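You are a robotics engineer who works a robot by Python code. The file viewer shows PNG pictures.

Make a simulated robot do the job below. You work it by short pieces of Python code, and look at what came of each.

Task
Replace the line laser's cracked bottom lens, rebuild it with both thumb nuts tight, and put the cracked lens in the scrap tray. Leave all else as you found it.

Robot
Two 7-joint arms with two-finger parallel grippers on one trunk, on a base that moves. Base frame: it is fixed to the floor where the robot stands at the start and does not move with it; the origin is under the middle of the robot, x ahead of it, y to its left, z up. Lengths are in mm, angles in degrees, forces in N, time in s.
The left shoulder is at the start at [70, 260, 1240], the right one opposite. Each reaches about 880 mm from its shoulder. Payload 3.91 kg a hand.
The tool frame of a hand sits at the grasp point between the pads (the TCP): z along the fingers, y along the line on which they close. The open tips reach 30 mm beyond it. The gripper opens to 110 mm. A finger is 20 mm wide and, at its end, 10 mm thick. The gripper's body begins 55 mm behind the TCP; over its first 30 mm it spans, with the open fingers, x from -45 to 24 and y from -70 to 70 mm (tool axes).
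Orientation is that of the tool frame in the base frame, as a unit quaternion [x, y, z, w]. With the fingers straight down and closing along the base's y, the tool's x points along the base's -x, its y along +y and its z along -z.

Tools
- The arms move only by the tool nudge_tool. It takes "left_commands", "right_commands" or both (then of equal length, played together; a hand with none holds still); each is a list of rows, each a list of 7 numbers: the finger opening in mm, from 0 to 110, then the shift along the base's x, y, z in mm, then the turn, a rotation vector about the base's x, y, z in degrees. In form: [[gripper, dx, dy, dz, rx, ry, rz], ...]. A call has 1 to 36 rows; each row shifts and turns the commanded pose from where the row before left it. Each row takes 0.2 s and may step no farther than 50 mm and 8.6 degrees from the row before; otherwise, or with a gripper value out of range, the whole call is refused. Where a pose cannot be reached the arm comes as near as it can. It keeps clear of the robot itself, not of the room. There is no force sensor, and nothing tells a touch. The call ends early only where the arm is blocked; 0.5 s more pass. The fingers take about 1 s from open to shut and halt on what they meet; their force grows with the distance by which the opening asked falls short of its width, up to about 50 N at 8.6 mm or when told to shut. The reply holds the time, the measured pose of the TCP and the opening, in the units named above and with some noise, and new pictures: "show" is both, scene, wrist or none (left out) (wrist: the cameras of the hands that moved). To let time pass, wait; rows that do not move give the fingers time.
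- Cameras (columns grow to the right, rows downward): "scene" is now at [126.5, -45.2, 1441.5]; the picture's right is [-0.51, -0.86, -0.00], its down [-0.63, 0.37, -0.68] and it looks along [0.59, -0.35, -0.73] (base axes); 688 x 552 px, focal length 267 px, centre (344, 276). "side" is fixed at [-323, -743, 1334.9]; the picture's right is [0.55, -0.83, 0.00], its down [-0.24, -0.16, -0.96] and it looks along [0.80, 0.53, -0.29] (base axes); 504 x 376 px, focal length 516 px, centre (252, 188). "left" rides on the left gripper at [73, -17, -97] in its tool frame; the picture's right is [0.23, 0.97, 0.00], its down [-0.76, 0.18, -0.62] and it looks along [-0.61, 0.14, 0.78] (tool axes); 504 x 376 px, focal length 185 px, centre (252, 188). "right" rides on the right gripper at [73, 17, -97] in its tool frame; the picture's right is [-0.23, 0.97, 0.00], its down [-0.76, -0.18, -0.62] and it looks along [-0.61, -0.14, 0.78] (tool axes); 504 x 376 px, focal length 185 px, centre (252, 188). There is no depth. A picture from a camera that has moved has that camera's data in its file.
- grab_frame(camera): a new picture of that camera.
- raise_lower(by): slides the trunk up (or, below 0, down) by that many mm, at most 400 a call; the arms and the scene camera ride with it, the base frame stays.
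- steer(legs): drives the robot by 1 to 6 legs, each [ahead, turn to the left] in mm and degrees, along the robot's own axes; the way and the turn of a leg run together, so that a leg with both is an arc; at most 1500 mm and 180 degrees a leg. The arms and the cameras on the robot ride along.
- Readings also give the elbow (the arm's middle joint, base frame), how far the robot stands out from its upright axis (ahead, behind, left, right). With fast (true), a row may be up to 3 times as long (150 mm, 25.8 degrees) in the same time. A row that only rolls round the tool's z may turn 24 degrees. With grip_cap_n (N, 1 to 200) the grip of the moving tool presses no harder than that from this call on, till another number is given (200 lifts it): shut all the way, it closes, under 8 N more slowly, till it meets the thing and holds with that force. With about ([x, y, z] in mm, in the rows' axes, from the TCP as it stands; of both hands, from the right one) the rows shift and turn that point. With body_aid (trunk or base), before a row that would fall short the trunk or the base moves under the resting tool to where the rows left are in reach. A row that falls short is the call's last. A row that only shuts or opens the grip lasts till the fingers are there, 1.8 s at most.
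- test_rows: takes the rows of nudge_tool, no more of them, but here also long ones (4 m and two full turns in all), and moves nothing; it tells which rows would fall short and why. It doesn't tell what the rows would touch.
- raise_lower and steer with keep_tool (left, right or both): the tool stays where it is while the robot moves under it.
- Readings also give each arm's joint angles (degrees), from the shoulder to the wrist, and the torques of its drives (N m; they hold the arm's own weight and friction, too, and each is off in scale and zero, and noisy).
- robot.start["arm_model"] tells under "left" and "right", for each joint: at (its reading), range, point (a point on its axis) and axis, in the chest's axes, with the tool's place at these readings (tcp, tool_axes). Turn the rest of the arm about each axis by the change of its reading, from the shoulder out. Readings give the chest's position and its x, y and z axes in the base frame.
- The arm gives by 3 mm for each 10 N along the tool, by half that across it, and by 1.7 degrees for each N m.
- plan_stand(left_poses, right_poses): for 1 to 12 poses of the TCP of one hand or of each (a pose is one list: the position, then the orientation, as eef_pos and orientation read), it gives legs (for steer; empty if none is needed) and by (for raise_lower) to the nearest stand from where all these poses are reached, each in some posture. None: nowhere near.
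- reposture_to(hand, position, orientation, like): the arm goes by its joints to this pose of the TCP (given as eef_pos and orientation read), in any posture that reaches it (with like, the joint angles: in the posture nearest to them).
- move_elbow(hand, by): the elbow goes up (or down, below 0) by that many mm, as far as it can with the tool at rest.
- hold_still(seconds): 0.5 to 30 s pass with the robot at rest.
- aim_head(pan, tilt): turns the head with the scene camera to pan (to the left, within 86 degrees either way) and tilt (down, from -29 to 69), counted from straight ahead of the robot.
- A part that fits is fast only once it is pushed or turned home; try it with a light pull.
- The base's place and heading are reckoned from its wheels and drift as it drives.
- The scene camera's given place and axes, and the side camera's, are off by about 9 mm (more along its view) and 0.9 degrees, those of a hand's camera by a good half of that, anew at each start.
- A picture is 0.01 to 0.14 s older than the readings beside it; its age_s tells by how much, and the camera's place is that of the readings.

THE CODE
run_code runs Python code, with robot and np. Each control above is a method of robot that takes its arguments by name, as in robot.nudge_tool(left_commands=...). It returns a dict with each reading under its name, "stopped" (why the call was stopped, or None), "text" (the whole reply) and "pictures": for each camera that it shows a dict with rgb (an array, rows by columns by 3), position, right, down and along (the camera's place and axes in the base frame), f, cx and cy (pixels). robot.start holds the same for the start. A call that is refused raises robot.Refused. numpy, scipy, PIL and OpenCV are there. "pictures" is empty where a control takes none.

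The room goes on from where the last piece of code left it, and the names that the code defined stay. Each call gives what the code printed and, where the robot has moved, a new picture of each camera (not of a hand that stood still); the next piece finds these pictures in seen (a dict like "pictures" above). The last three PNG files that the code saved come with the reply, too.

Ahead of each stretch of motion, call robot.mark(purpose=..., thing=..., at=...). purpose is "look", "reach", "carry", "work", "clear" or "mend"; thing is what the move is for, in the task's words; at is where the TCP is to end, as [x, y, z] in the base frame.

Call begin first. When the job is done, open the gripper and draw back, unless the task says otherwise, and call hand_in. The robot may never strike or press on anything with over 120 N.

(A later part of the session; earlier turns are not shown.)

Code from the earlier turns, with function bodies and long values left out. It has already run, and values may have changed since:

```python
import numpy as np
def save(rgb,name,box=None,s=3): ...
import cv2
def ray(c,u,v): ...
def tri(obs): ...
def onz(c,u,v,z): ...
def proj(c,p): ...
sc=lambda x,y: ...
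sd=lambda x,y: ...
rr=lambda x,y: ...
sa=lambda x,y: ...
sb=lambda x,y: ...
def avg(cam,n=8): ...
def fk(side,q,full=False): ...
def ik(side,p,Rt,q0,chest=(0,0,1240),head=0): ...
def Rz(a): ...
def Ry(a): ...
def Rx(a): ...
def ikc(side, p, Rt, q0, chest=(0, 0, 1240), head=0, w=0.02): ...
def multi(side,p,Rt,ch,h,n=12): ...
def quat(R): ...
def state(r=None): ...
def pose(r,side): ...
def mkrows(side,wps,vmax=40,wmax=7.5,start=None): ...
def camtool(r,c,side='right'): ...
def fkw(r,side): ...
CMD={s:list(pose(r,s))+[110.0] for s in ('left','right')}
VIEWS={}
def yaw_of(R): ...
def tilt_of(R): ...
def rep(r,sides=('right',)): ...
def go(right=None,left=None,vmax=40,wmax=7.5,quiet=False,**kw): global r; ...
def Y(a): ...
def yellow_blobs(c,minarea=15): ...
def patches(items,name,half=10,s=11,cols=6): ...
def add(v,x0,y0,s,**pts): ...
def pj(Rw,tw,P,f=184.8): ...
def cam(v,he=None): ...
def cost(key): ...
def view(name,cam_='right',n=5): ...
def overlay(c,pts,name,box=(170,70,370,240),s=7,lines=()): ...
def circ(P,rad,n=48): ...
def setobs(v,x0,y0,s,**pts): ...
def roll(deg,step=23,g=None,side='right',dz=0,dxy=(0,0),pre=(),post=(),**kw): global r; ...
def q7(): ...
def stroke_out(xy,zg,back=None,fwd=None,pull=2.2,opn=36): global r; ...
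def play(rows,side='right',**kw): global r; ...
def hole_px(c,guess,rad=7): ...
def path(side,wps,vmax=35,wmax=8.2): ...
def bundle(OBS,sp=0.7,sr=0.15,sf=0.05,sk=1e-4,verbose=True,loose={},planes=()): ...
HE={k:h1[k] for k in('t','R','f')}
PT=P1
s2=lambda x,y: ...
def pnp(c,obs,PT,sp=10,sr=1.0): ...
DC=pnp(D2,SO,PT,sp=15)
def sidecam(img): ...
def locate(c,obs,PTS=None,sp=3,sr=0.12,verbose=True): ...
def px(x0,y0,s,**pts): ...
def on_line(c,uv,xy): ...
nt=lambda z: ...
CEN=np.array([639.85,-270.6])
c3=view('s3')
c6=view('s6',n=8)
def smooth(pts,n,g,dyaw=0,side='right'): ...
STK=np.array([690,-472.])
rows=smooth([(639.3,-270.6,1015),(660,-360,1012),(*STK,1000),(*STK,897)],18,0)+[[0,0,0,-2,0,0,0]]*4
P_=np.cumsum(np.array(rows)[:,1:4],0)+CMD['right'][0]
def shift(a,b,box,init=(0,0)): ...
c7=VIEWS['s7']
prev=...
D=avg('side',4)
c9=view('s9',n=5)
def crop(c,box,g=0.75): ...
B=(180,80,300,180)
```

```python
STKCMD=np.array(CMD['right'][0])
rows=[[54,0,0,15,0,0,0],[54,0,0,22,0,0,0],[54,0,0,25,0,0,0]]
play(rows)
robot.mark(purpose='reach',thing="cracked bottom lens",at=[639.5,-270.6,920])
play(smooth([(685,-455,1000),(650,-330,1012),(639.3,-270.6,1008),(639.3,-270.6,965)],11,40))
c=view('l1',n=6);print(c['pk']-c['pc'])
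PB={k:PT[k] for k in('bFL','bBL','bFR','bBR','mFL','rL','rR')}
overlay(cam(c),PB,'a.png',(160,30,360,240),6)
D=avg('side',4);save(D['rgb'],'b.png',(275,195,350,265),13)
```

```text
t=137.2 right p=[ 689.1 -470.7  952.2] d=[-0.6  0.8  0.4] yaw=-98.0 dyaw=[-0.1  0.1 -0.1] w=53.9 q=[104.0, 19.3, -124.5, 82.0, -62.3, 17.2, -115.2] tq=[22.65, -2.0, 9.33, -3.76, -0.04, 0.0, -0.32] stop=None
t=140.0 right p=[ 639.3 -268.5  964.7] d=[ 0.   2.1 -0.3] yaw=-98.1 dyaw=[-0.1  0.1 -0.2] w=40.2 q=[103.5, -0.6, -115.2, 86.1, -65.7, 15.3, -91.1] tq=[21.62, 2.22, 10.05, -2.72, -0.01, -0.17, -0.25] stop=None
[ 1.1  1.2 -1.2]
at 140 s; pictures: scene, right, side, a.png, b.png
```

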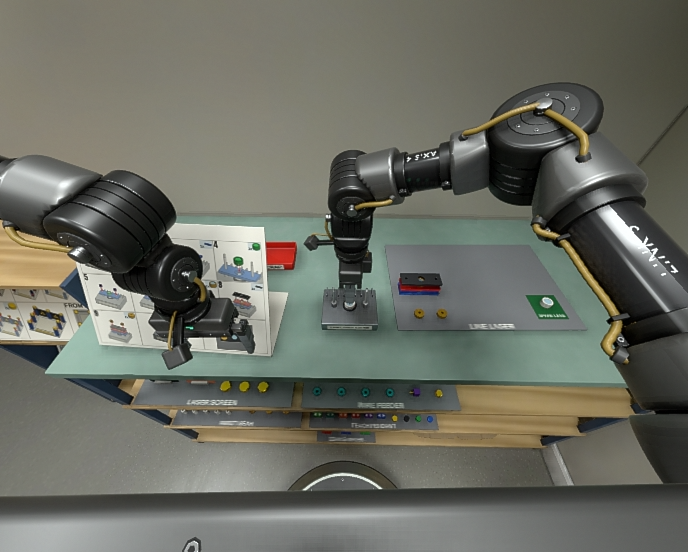

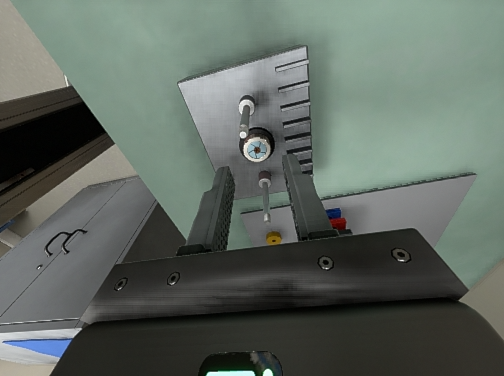

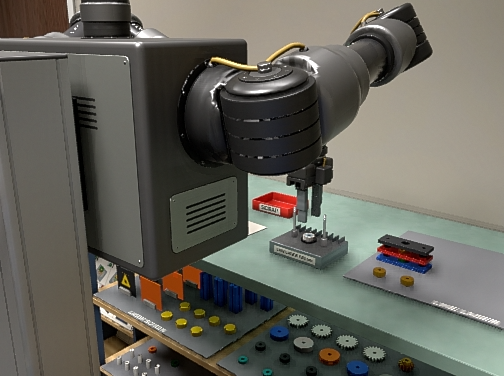

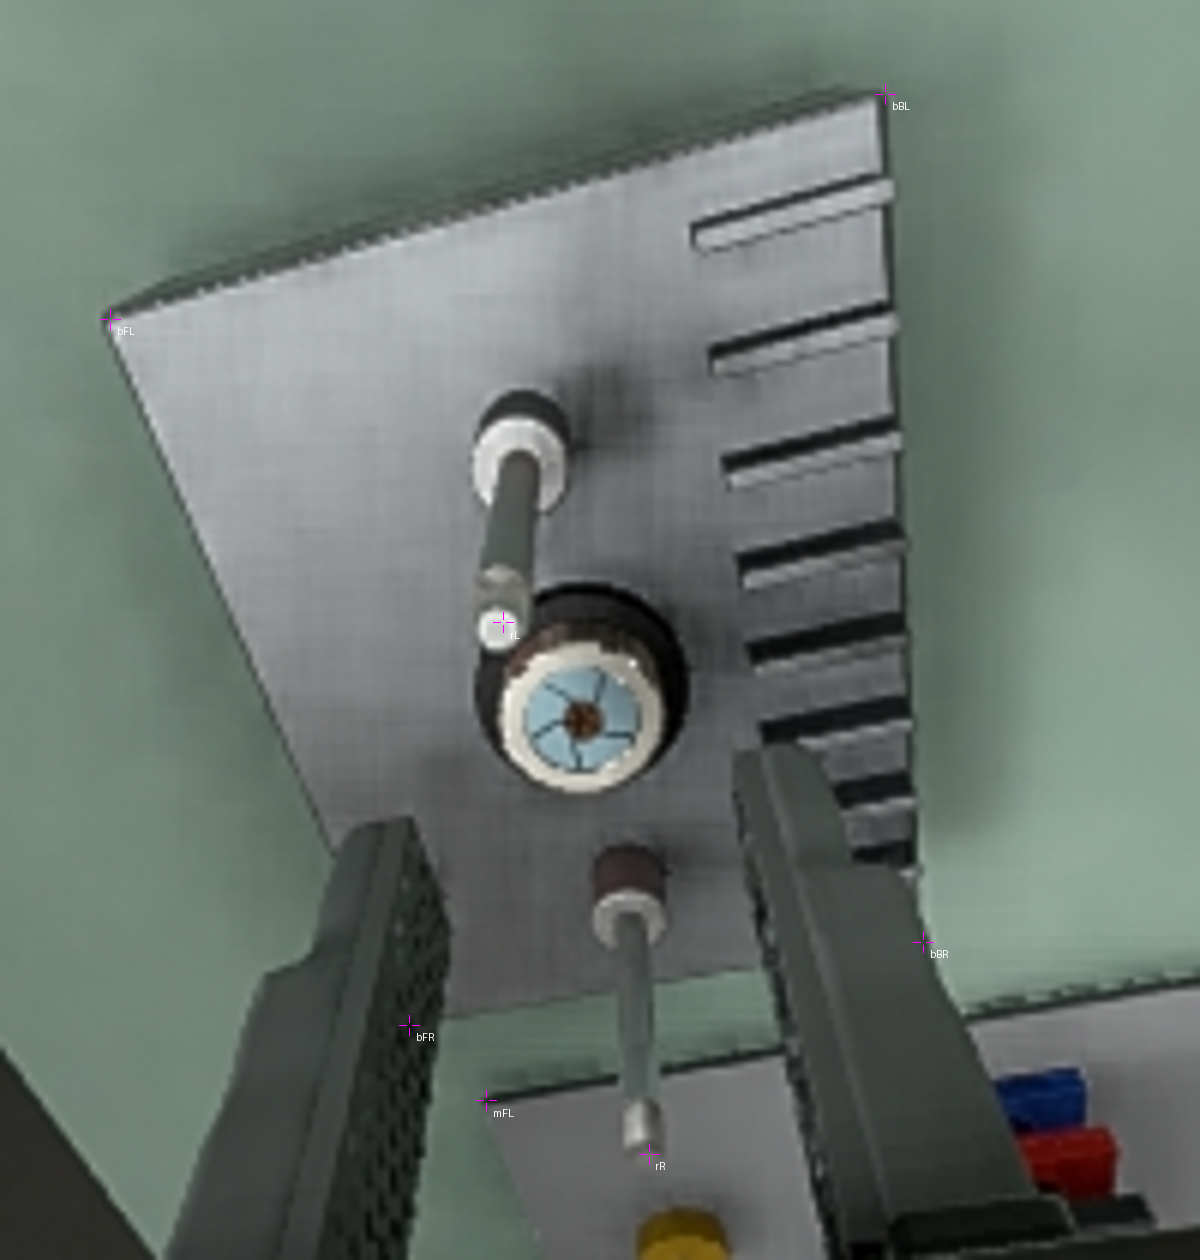

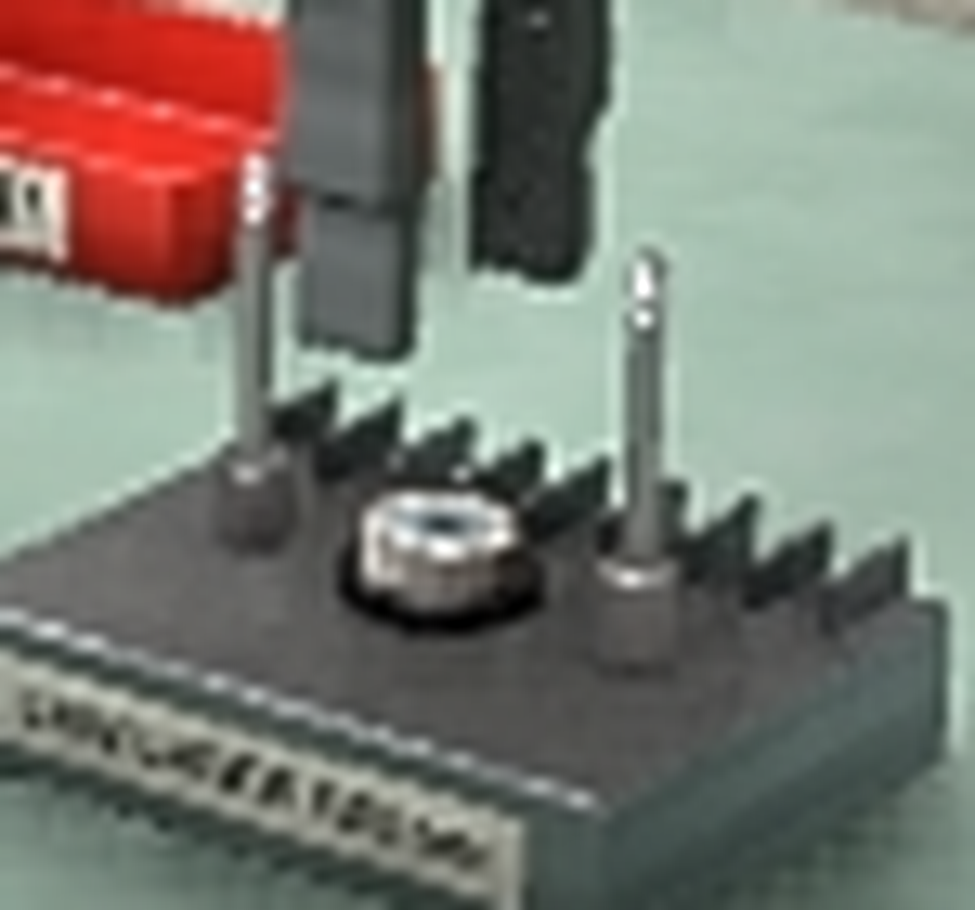

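```python
PT['sL']=np.array([*PT['nL'][:2],899.3]);PT['sR']=np.array([*PT['nR'][:2],899.3])
ob=px(160,30,6,bFL=(104,320),bBL=(881,97),rL=(498,629),rR=(645,1143),sL=(519,467),sR=(630,920))
d=locate(VIEWS['l1'],ob);cc=cam(d)
lp=px(160,30,6,top=(581,717),glass=(582,718),finT=(762,733),finT0=(697,251),fin0=(690,228))
print('lens top',on_line(cc,lp['top'],CEN),'side',on_line(DC,(275+443/13,195+522/13),CEN))
print('fin',onz(cc,*lp['finT0'],896),onz(cc,*lp['fin0'],882.7))
L=[circ([*CEN,897.5],12.5),circ([*CEN,887],17),circ([*CEN,882.7],17),circ([*CEN,887],12.5)]
overlay(cc,{},'a.png',(230,115,300,175),16,L)
overlay(sidecam(D),{},'b.png',(293,225,325,250),30,L)
```

```text
loc [ 640.46 -269.15  965.77] true-cmd [1.16 1.45 0.77] rot [-0.32 -0.   -0.02] yaw -98.13 rms 0.47
lens top [ 639.7 -270.5  896.3] side [ 640.  -270.8  896.5]
fin [ 675.  -216.7  896. ] [ 675.5 -215.7  882.7]
at 140 s; pictures: a.png, b.png
```

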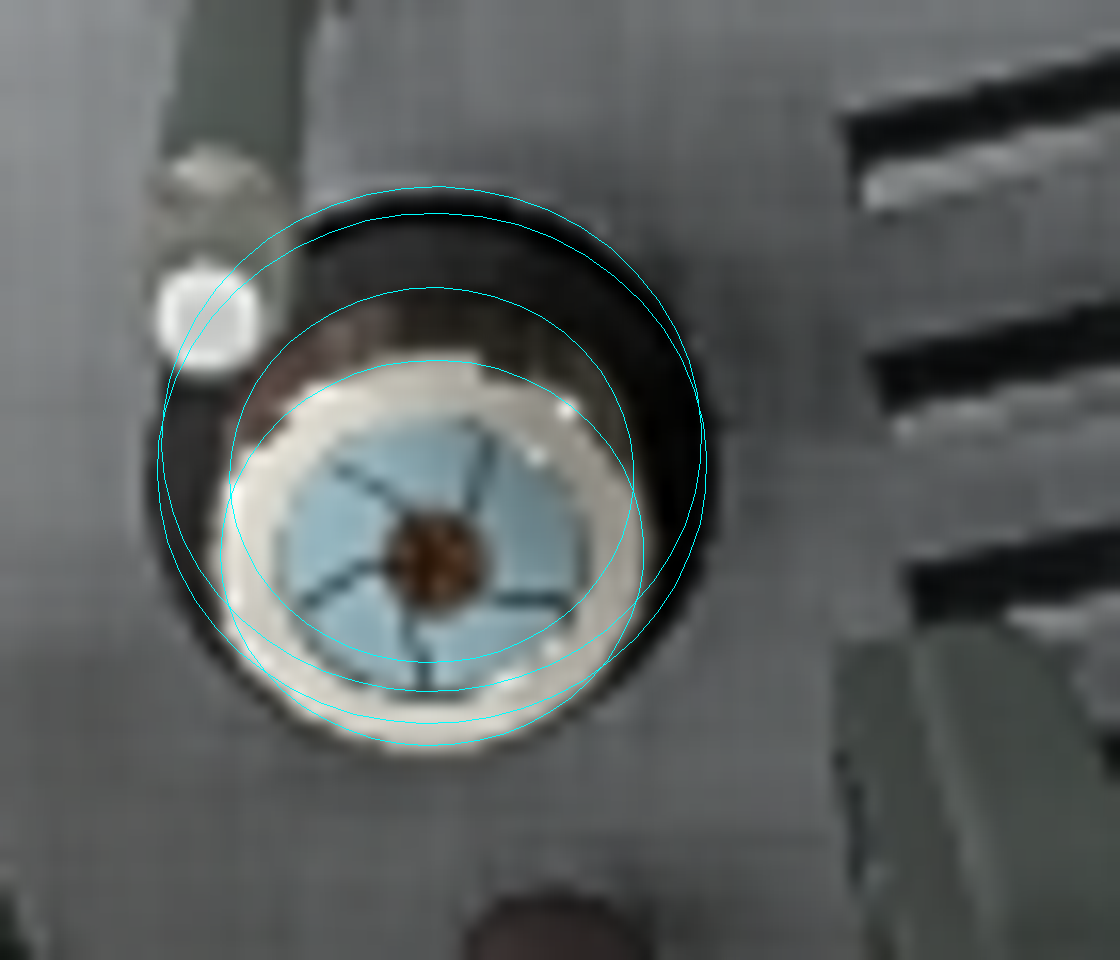

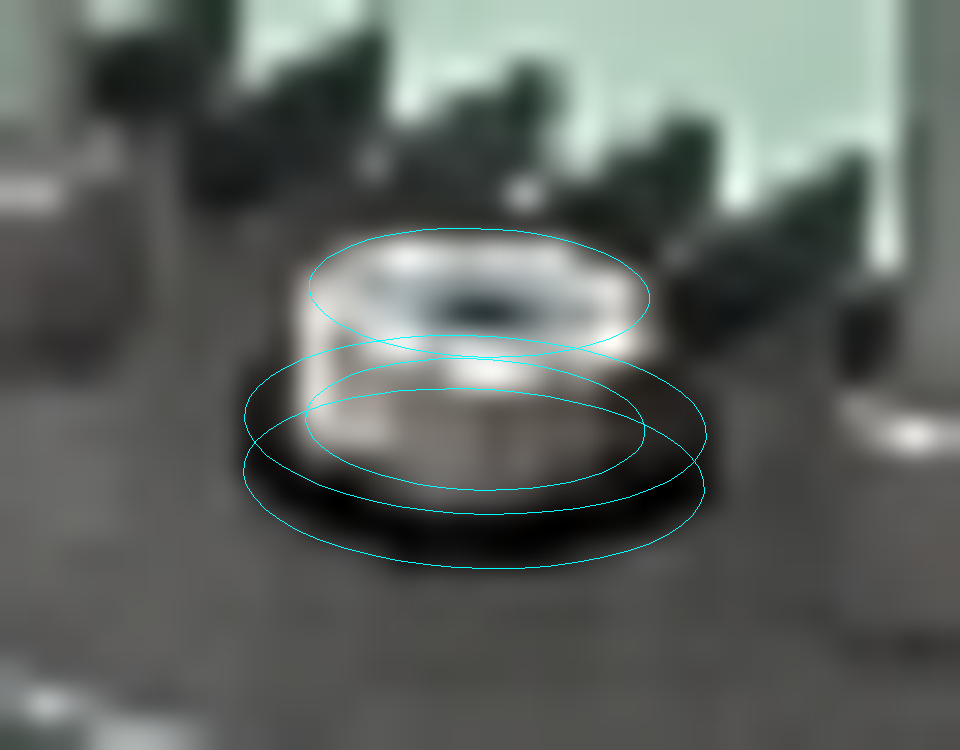

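```python
play(path('right',[((639.3,-270.9,940),-60,36),((639.3,-270.9,919.3),0,36,3)]))
c=view('l2',n=6);print(c['pk']-c['pc'])
PB={k:PT[k] for k in('bFL','bBL','bFR','bBR','mFL','rL','rR','sL','sR')};PB['lens']=np.array([*CEN,896.4]);PT['lens']=PB['lens']
overlay(cam(c),PB,'a.png',(130,30,380,260),5.5)
D=avg('side',4);save(D['rgb'],'b.png',(275,195,350,265),13)
```

```text
t=142.6 right p=[ 639.  -269.2  920.4] d=[-0.3  1.7  1.1] yaw=-158.2 dyaw=[ 0.   0.  -0.3] w=36.0 q=[95.7, -0.1, -111.8, 82.9, -69.1, 8.3, -34.6] tq=[21.85, -0.12, 10.33, -1.62, 0.06, -0.2, -0.23] stop=None
[-0.6  3.2 -0.7]
at 143 s; pictures: scene, right, side, a.png, b.png
```

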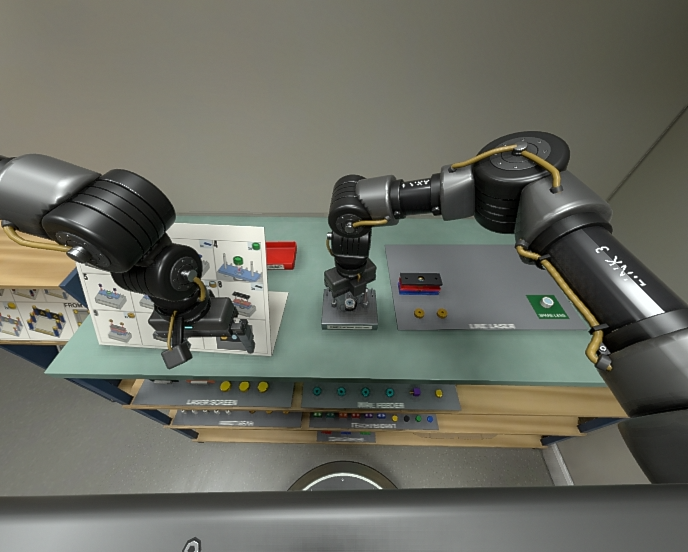

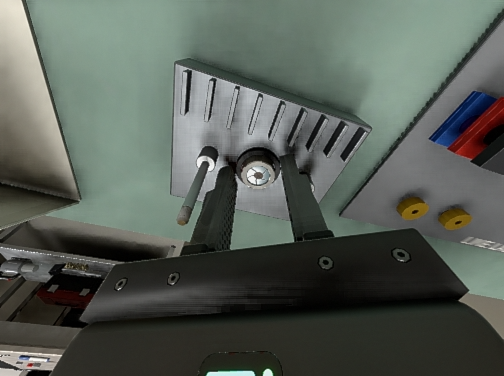

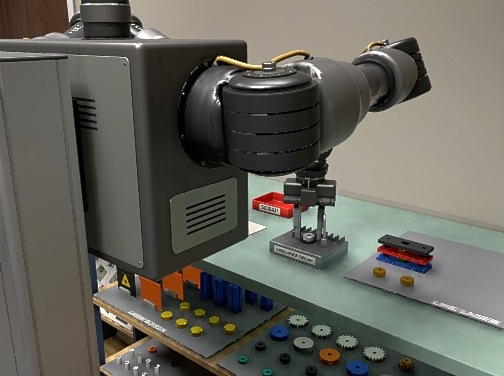

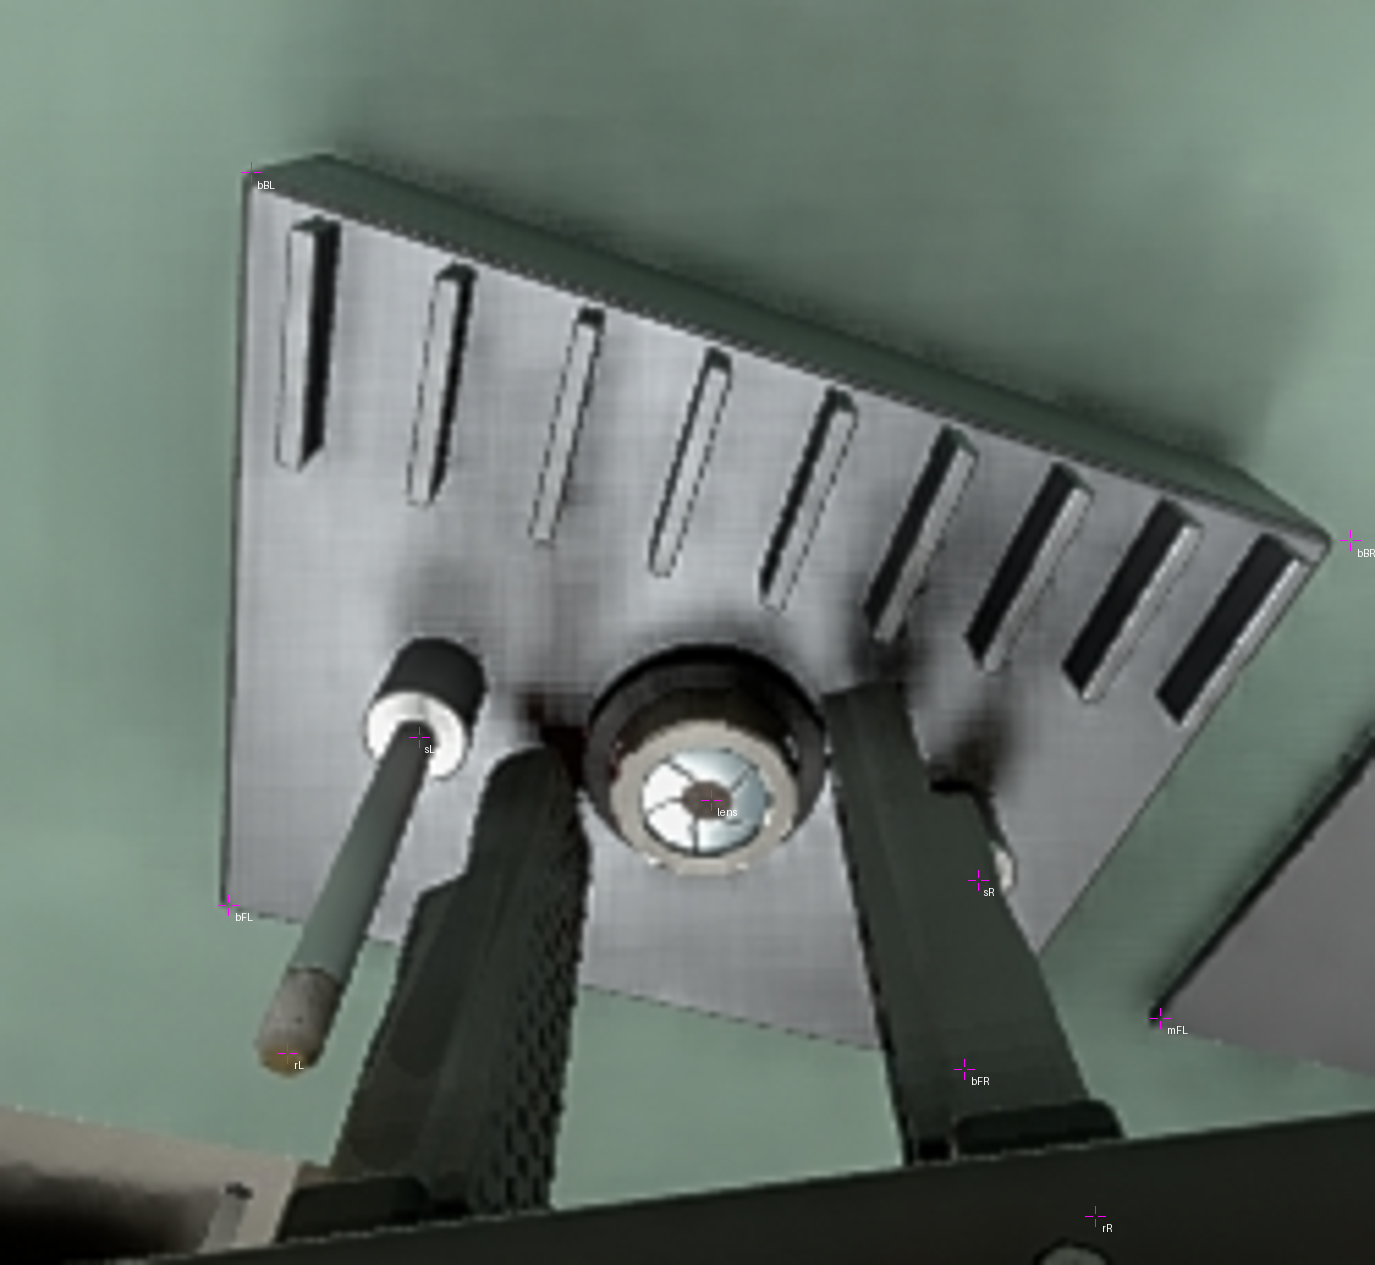

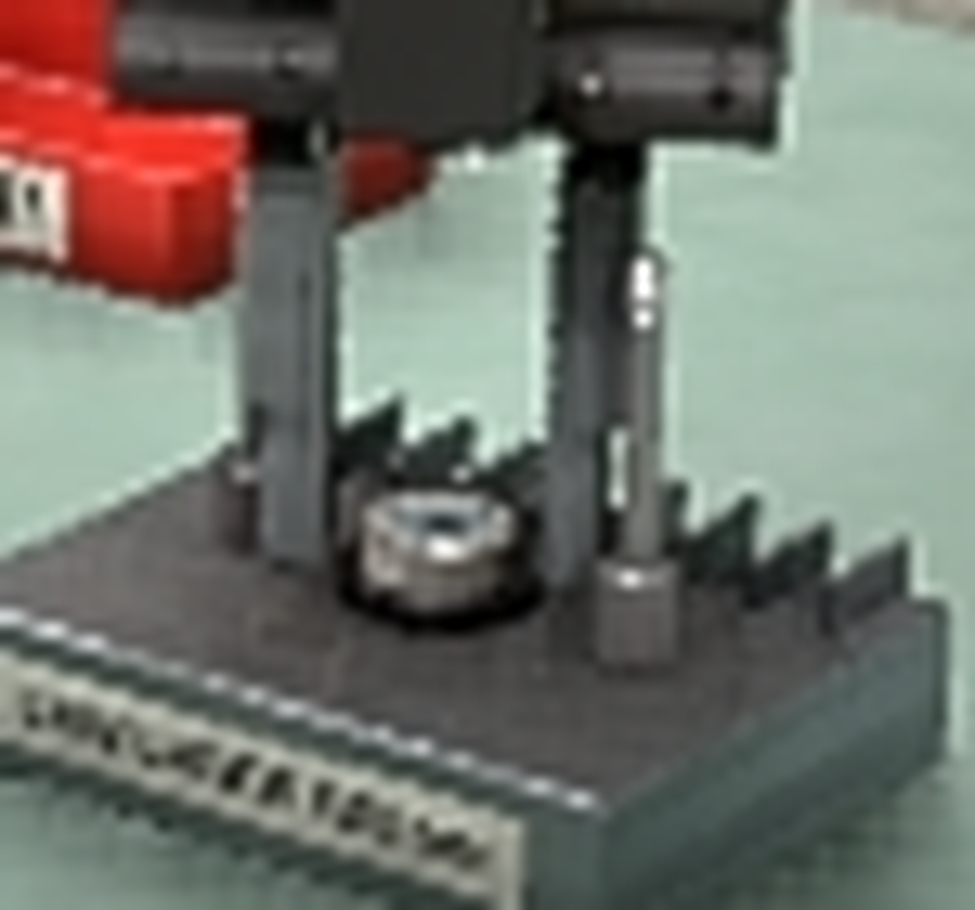

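```python
def in_tool(uv,depth):
    dd=HE['R']@np.array([(uv[0]-252)/HE['f'],(uv[1]-188)/HE['f'],1.0]);return HE['t']+dd*(depth-HE['t'][2])/dd[2]
ob=px(130,30,5.5,bBL=(247,181),bBR=(1333,544),bFL=(223,904),sL=(416,735),rL=(284,1060),lens=(707,800))
d=locate(VIEWS['l2'],ob)
e=in_tool(ob['lens'],d['p'][2]-896.4);print(e);w=c['R']@[e[0],e[1],0];print(w)
play([[31,w[0],w[1],-0.5,0,0,0],[31,0,0,0,0,0,0],[0,0,0,0,0,0,0]],grip_cap_n=20)
cl3=view('l3',n=6);LCMD=np.array(CMD['right'][0]);print(cl3['pk']-cl3['pc'])
robot.mark(purpose='carry',thing="cracked bottom lens, out of its seat to the mat",at=[640,-610,893])
play([[0,0,0,2,0,0,0]]*2+[[0,0,0,4,0,0,0]]*2)
cl4=view('l4',n=6);print(cl4['pk']-cl4['pc'])
B=(200,120,320,220);save(np.concatenate([crop(cl3,B),crop(cl4,B)],1),'a.png',None,6.5)
D=avg('side',4);save(D['rgb'],'b.png',(285,205,340,255),17)
```

```text
loc [ 639.99 -270.07  920.53] true-cmd [0.69 0.83 1.23] rot [-0.17  0.05  0.11] yaw -158.1 rms 0.57
[-0.3  0.9 24.1]
[ 0.  -0.9  0. ]
t=143.7 right p=[ 638.8 -269.5  919.9] d=[-0.5  2.3  1.1] yaw=-158.2 dyaw=[ 0.   0.  -0.3] w=24.7 q=[95.7, 0.1, -111.8, 82.9, -69.0, 8.3, -34.8] tq=[21.87, 0.44, 10.32, -2.04, 0.01, -0.12, -0.3] stop=None
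[-0.6  1.7  0.1]
t=144.8 right p=[ 639.  -271.5  931.5] d=[-0.3  0.3  0.7] yaw=-158.2 dyaw=[ 0.   0.  -0.3] w=24.7 q=[96.9, 0.4, -111.0, 83.7, -69.9, 9.1, -34.4] tq=[22.17, -0.24, 10.61, -2.42, -0.06, -0.06, -0.32] stop=None
[ 1.8  1.3 -0.1]
at 145 s; pictures: scene, right, side, a.png, b.png
```

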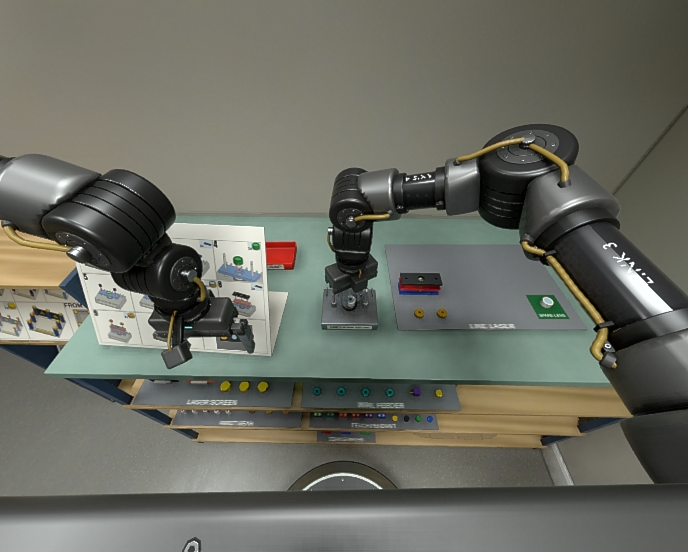

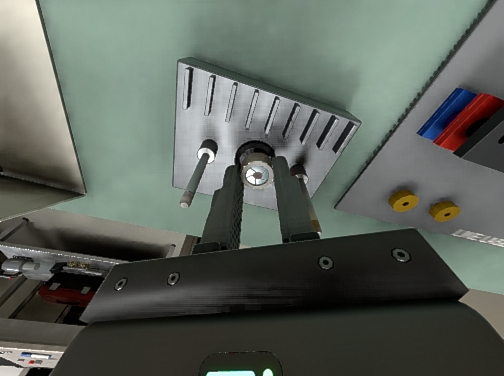

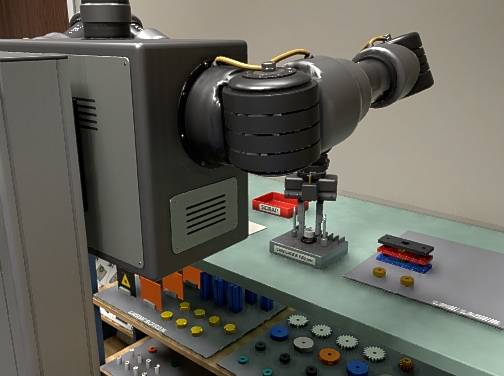

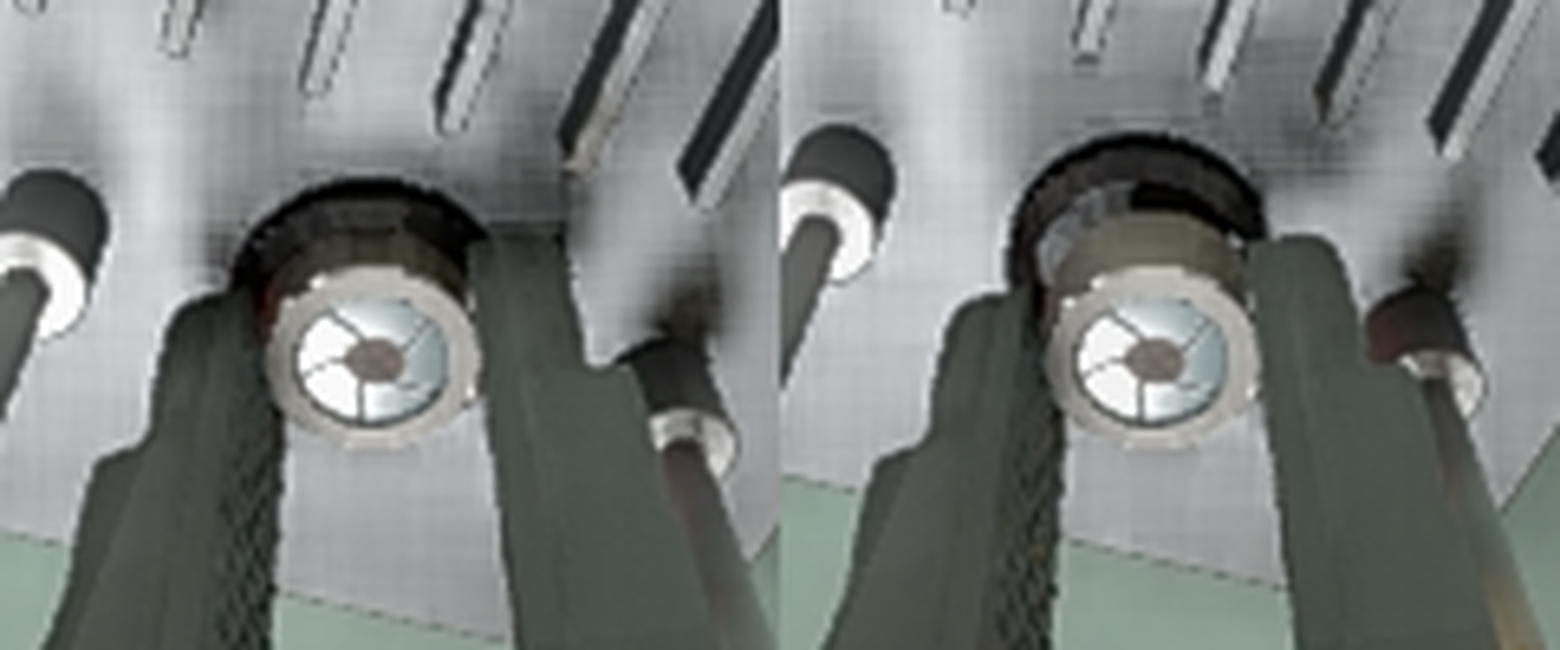

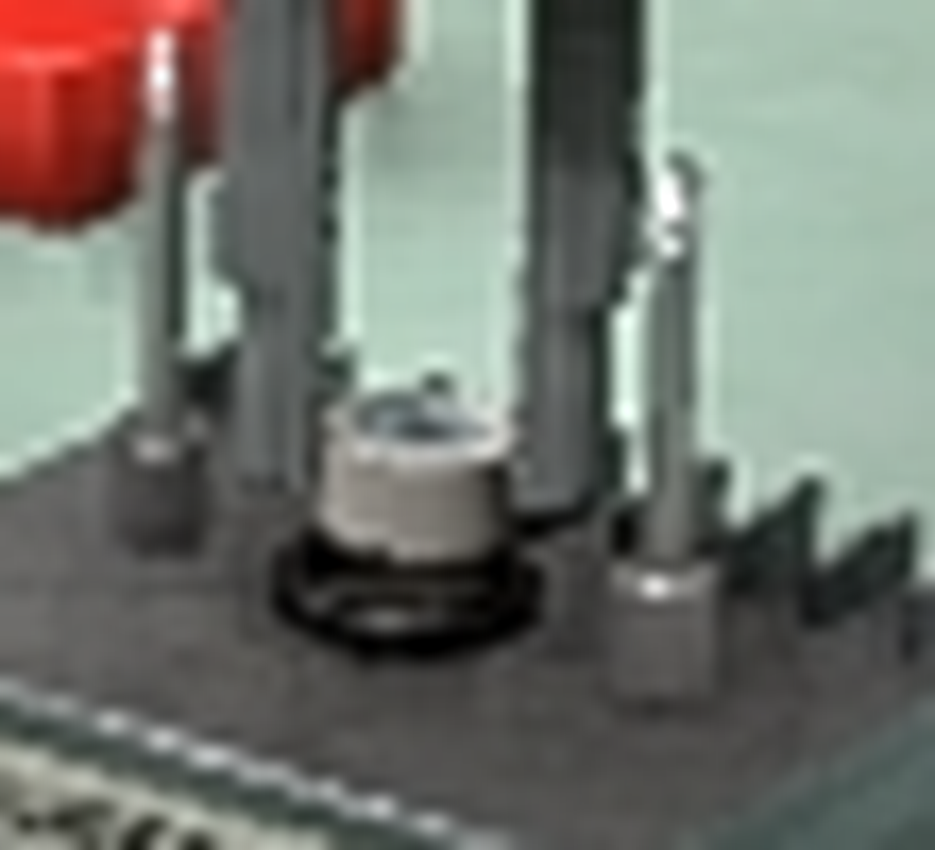

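```python
OLD=np.array([640,-620.])
p0=CMD['right'][0]
rows=[[0,0,0,14,0,0,0],[0,0,0,22,0,0,0],[0,0,0,24,0,0,0]]
CMDs=list(CMD['right']);CMD['right'][0]=p0+[0,0,60]
rows+=smooth([(p0[0],p0[1],1018),(640,-400,1010),(*OLD,960),(*OLD,902)],15,0)+[[0,0,0,-2.5,0,0,0]]*3
CMD['right']=CMDs
print((np.cumsum(np.array(rows)[:,1:4],0)+p0)[2:9])
play(rows)
c=view('l5',n=4);print(c['pk']-c['pc'])
D=avg('side',4);save(D['rgb'],'b.png',(440,240,504,300),14)
save(c['rgb'],'a.png',(200,120,420,240),6)
```

```text
[[ 639.3 -271.8  990.8]
 [ 639.3 -272.  1001.1]
 [ 639.4 -282.6 1012.5]
 [ 639.5 -305.5 1014.9]
 [ 639.7 -334.  1014.1]
 [ 639.8 -366.9 1011.2]
 [ 639.9 -403.  1006.1]]
t=149.3 right p=[ 639.9 -620.2  895.7] d=[-0.1 -0.2  1.2] yaw=-158.2 dyaw=[-0.   0.1 -0.3] w=24.7 q=[98.3, 38.6, -124.7, 84.8, -61.1, 9.0, -71.4] tq=[21.13, -2.63, 9.92, -1.98, 0.08, -0.18, -0.26] stop=None
[-0.2  0.4  0.6]
at 149 s; pictures: scene, right, side, b.png, a.png
```

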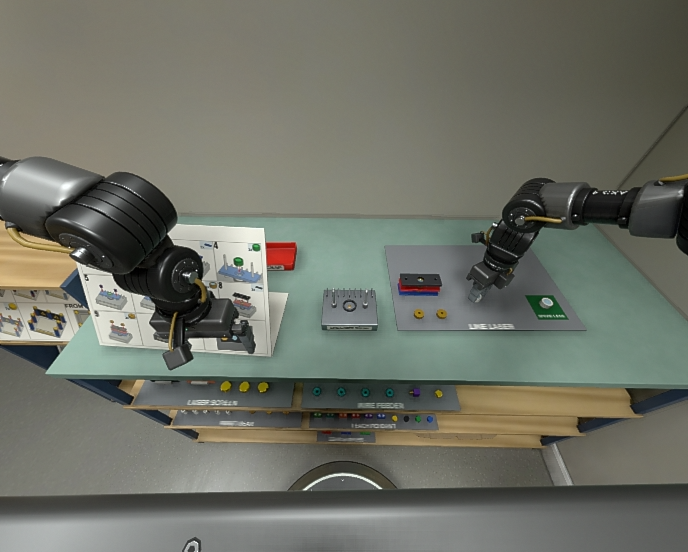

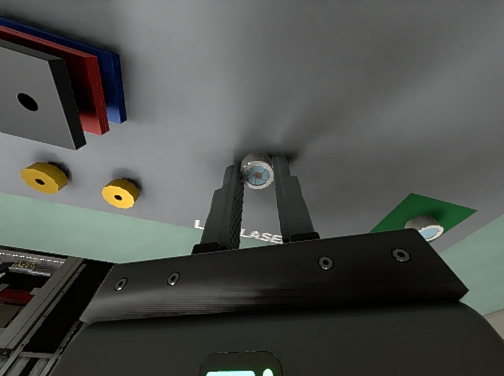

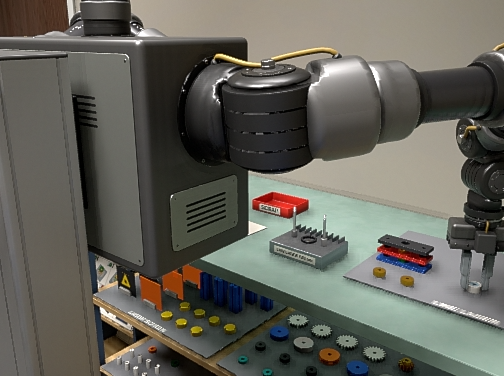

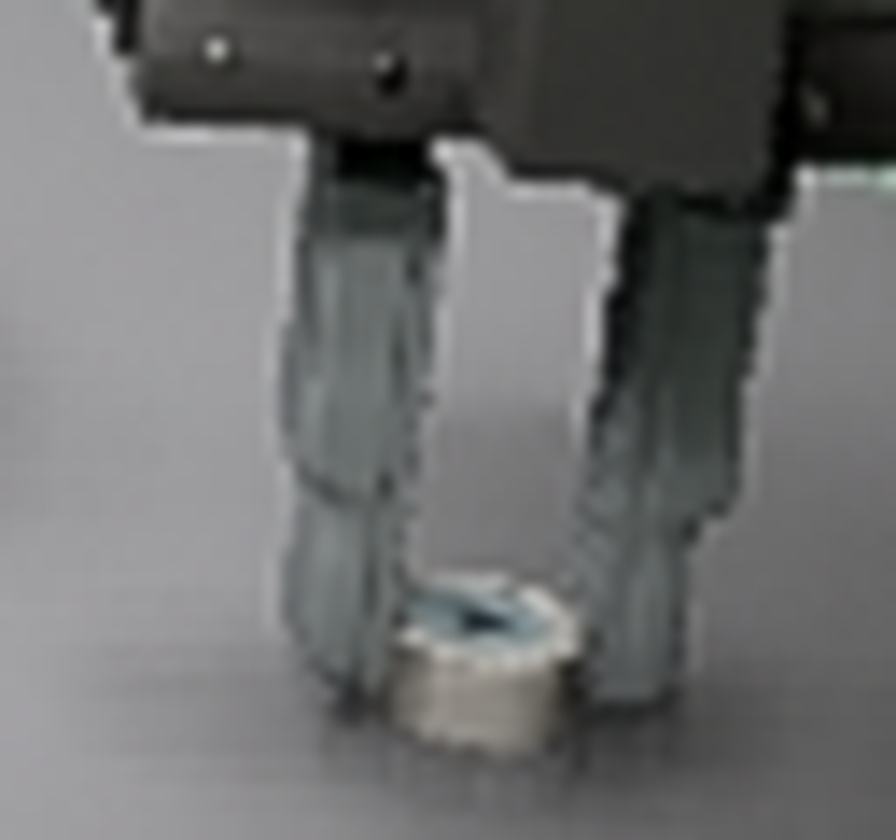

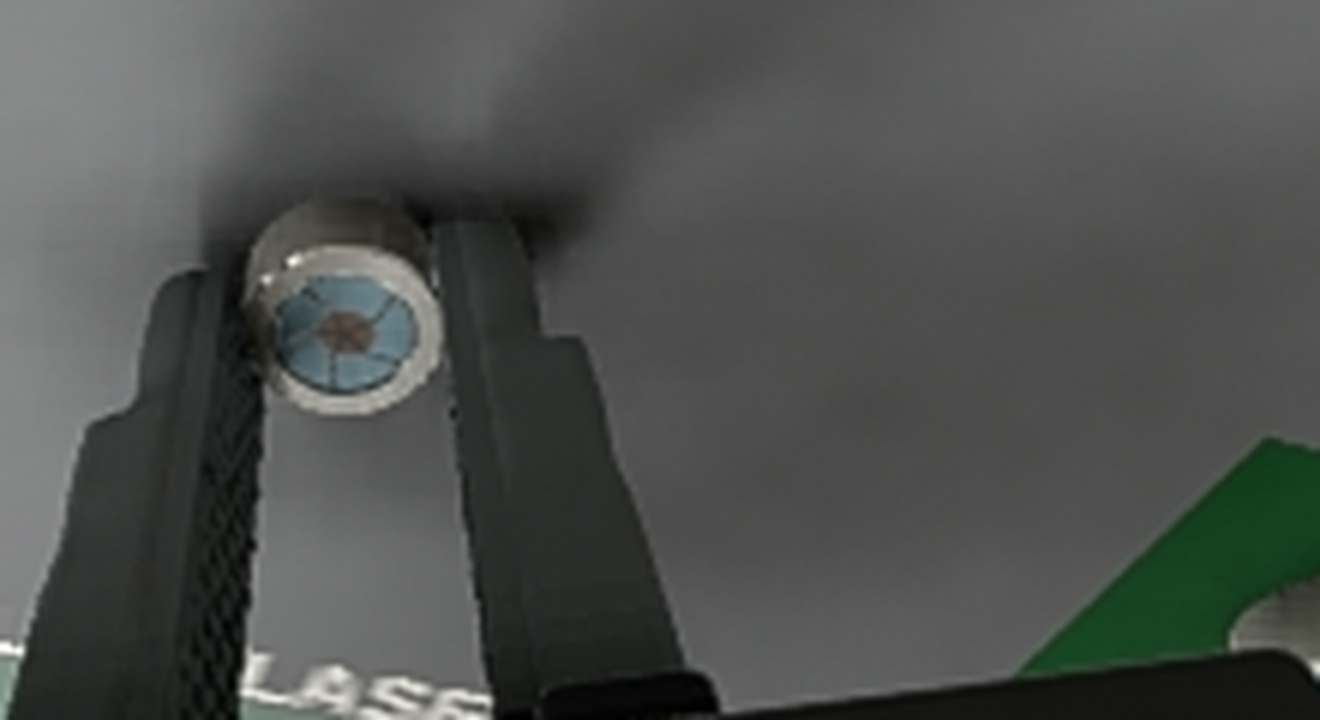

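```python
sp=onz(cam(c),429.5,232,872);print(sp)
S=avg('scene',3);print(onz(S,547.3,300.8,872),onz(S,419,313,871),onz(S,442,313,871))
robot.mark(purpose='clear',thing="cracked bottom lens",at=[640,-620,925])
play([[0,0,0,-0.7,0,0,0],[42,0,0,0,0,0,0],[42,0,0,12,0,0,0]])
OLDCMD=np.array([640,-620,894.5]);cl6=view('l6',n=3)
robot.mark(purpose='reach',thing="spare lens",at=[float(sp[0]),float(sp[1]),895])
play(smooth([(640,-625,935),(sp[0],sp[1],940),(sp[0],sp[1],918)],8,42))
c=view('p1',n=5);print(c['pk']-c['pc'])
save(c['rgb'],'a.png',(200,100,320,220),9)
save(np.clip(255*(VIEWS['l5']['rgb']/255)**0.55,0,255),'b.png',(0,10,150,170),7)
```

```text
[ 603.2 -791.   872. ]
[ 617.9 -785.3  872. ] [ 617.2 -437.6  871. ] [ 611.  -495.9  871. ]
t=150.7 right p=[ 640.2 -620.4  908.3] d=[ 0.2 -0.4  2.5] yaw=-158.1 dyaw=[ 0.   0.  -0.2] w=41.6 q=[99.6, 38.9, -124.4, 85.6, -62.2, 9.5, -71.3] tq=[20.88, -2.61, 10.12, -2.43, -0.03, -0.05, -0.29] stop=None
t=152.8 right p=[ 601.8 -790.2  918.2] d=[-1.4  0.8  0.2] yaw=-158.1 dyaw=[-0.   0.1 -0.2] w=41.6 q=[99.2, 52.4, -123.9, 70.1, -66.6, 14.1, -99.1] tq=[19.27, -3.42, 9.79, -2.8, -0.03, -0.16, -0.25] stop=None
[-0.1  2.6 -0.9]
at 153 s; pictures: scene, right, side, a.png, b.png
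```

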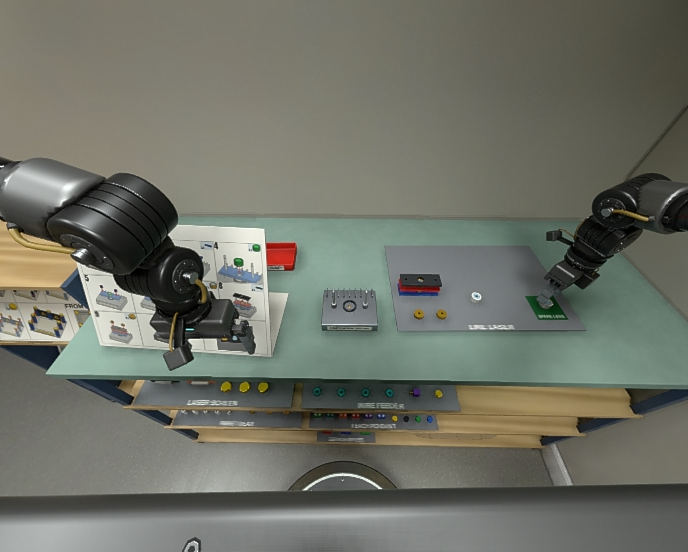

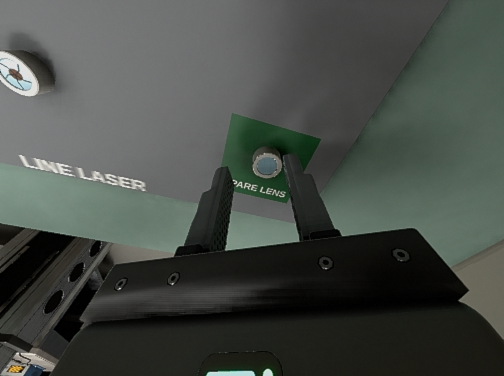

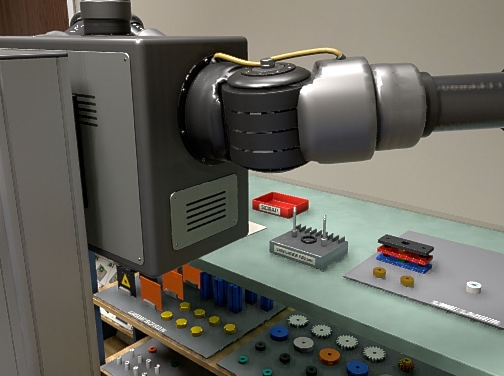

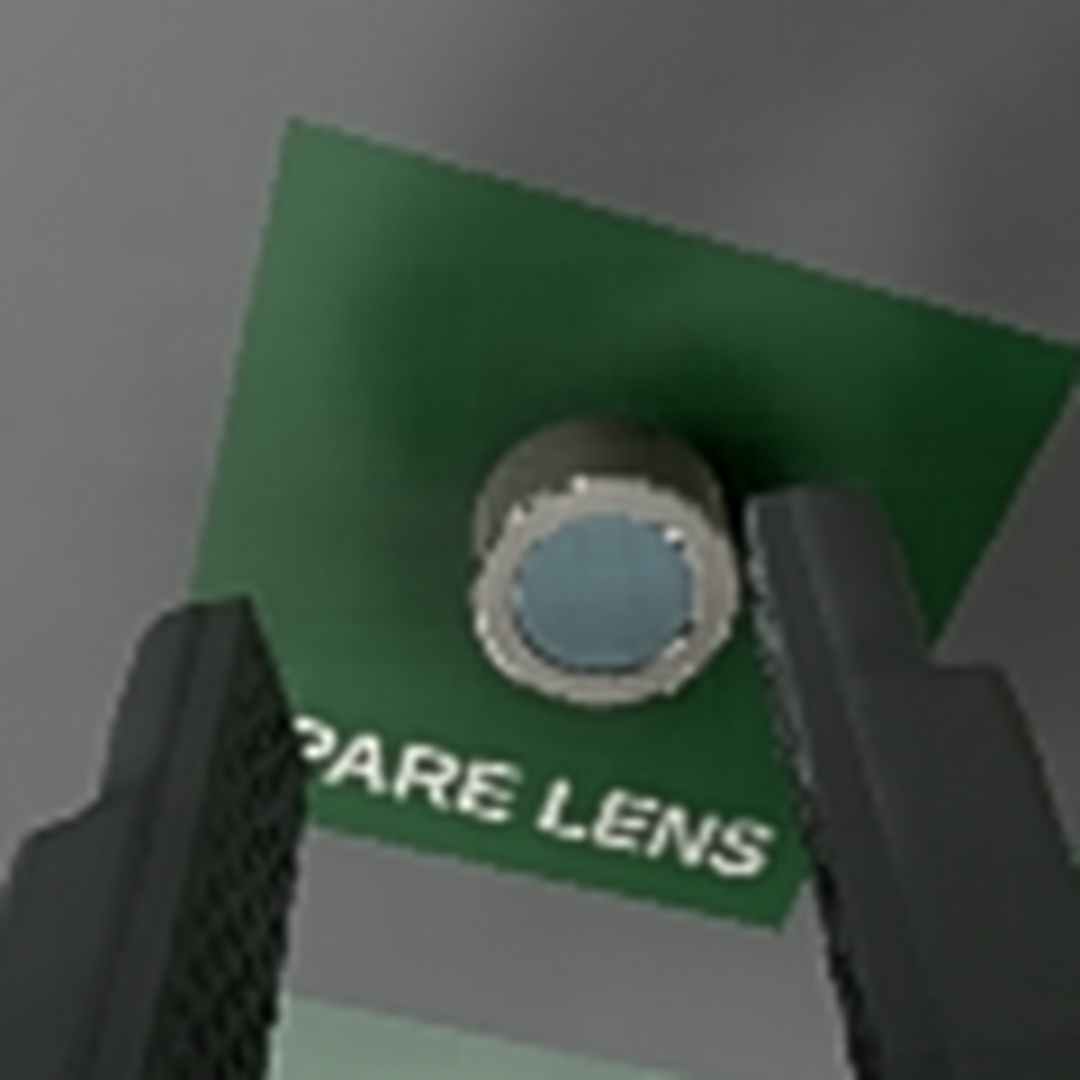

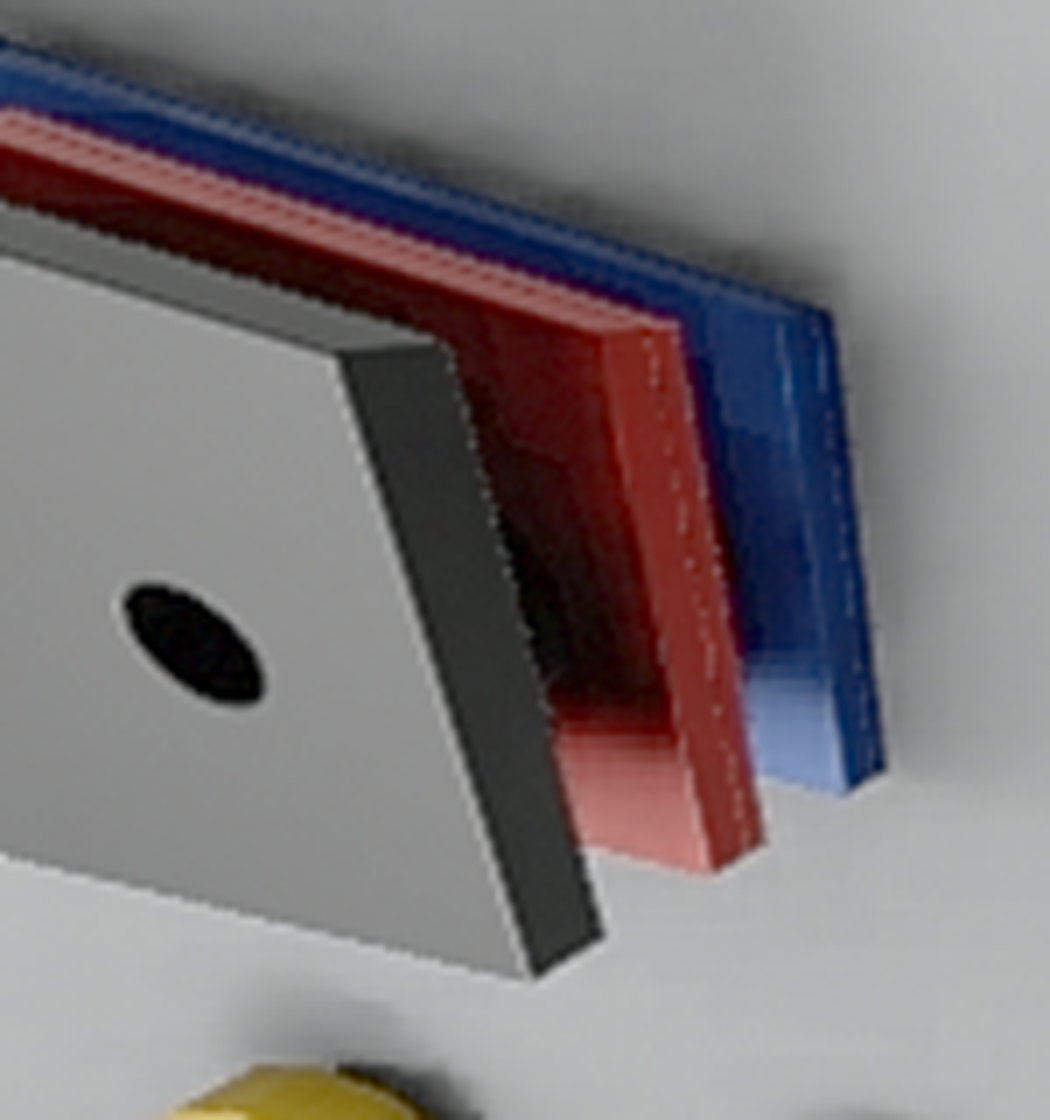

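```python
e=in_tool((267.3,165.9),c['p'][2]-871.5);w=c['R']@[e[0],e[1],0];print(e,w)
t=CMD['right'][0]+w
play(path('right',[((t[0],t[1],908),0,40,2),((t[0],t[1],895),0,36,2)]))
c=view('p2',n=5);print(c['pk']-c['pc'])
B=(215,135,300,210);save(np.concatenate([crop(VIEWS['l5'],B),crop(c,B)],1),'a.png',None,9)
```

```text
[-6.9  7.4 46.3] [-3.7 -9.5  0. ]
t=154.1 right p=[ 597.5 -799.5  895.1] d=[-2.   1.   0.1] yaw=-158.2 dyaw=[ 0.   0.  -0.3] w=36.9 q=[96.2, 52.5, -124.2, 67.7, -63.9, 14.3, -100.6] tq=[18.58, -3.87, 8.83, -3.27, 0.04, -0.03, -0.31] stop=None
[-0.1  0.9 -1.3]
at 154 s; pictures: scene, right, side, a.png
```

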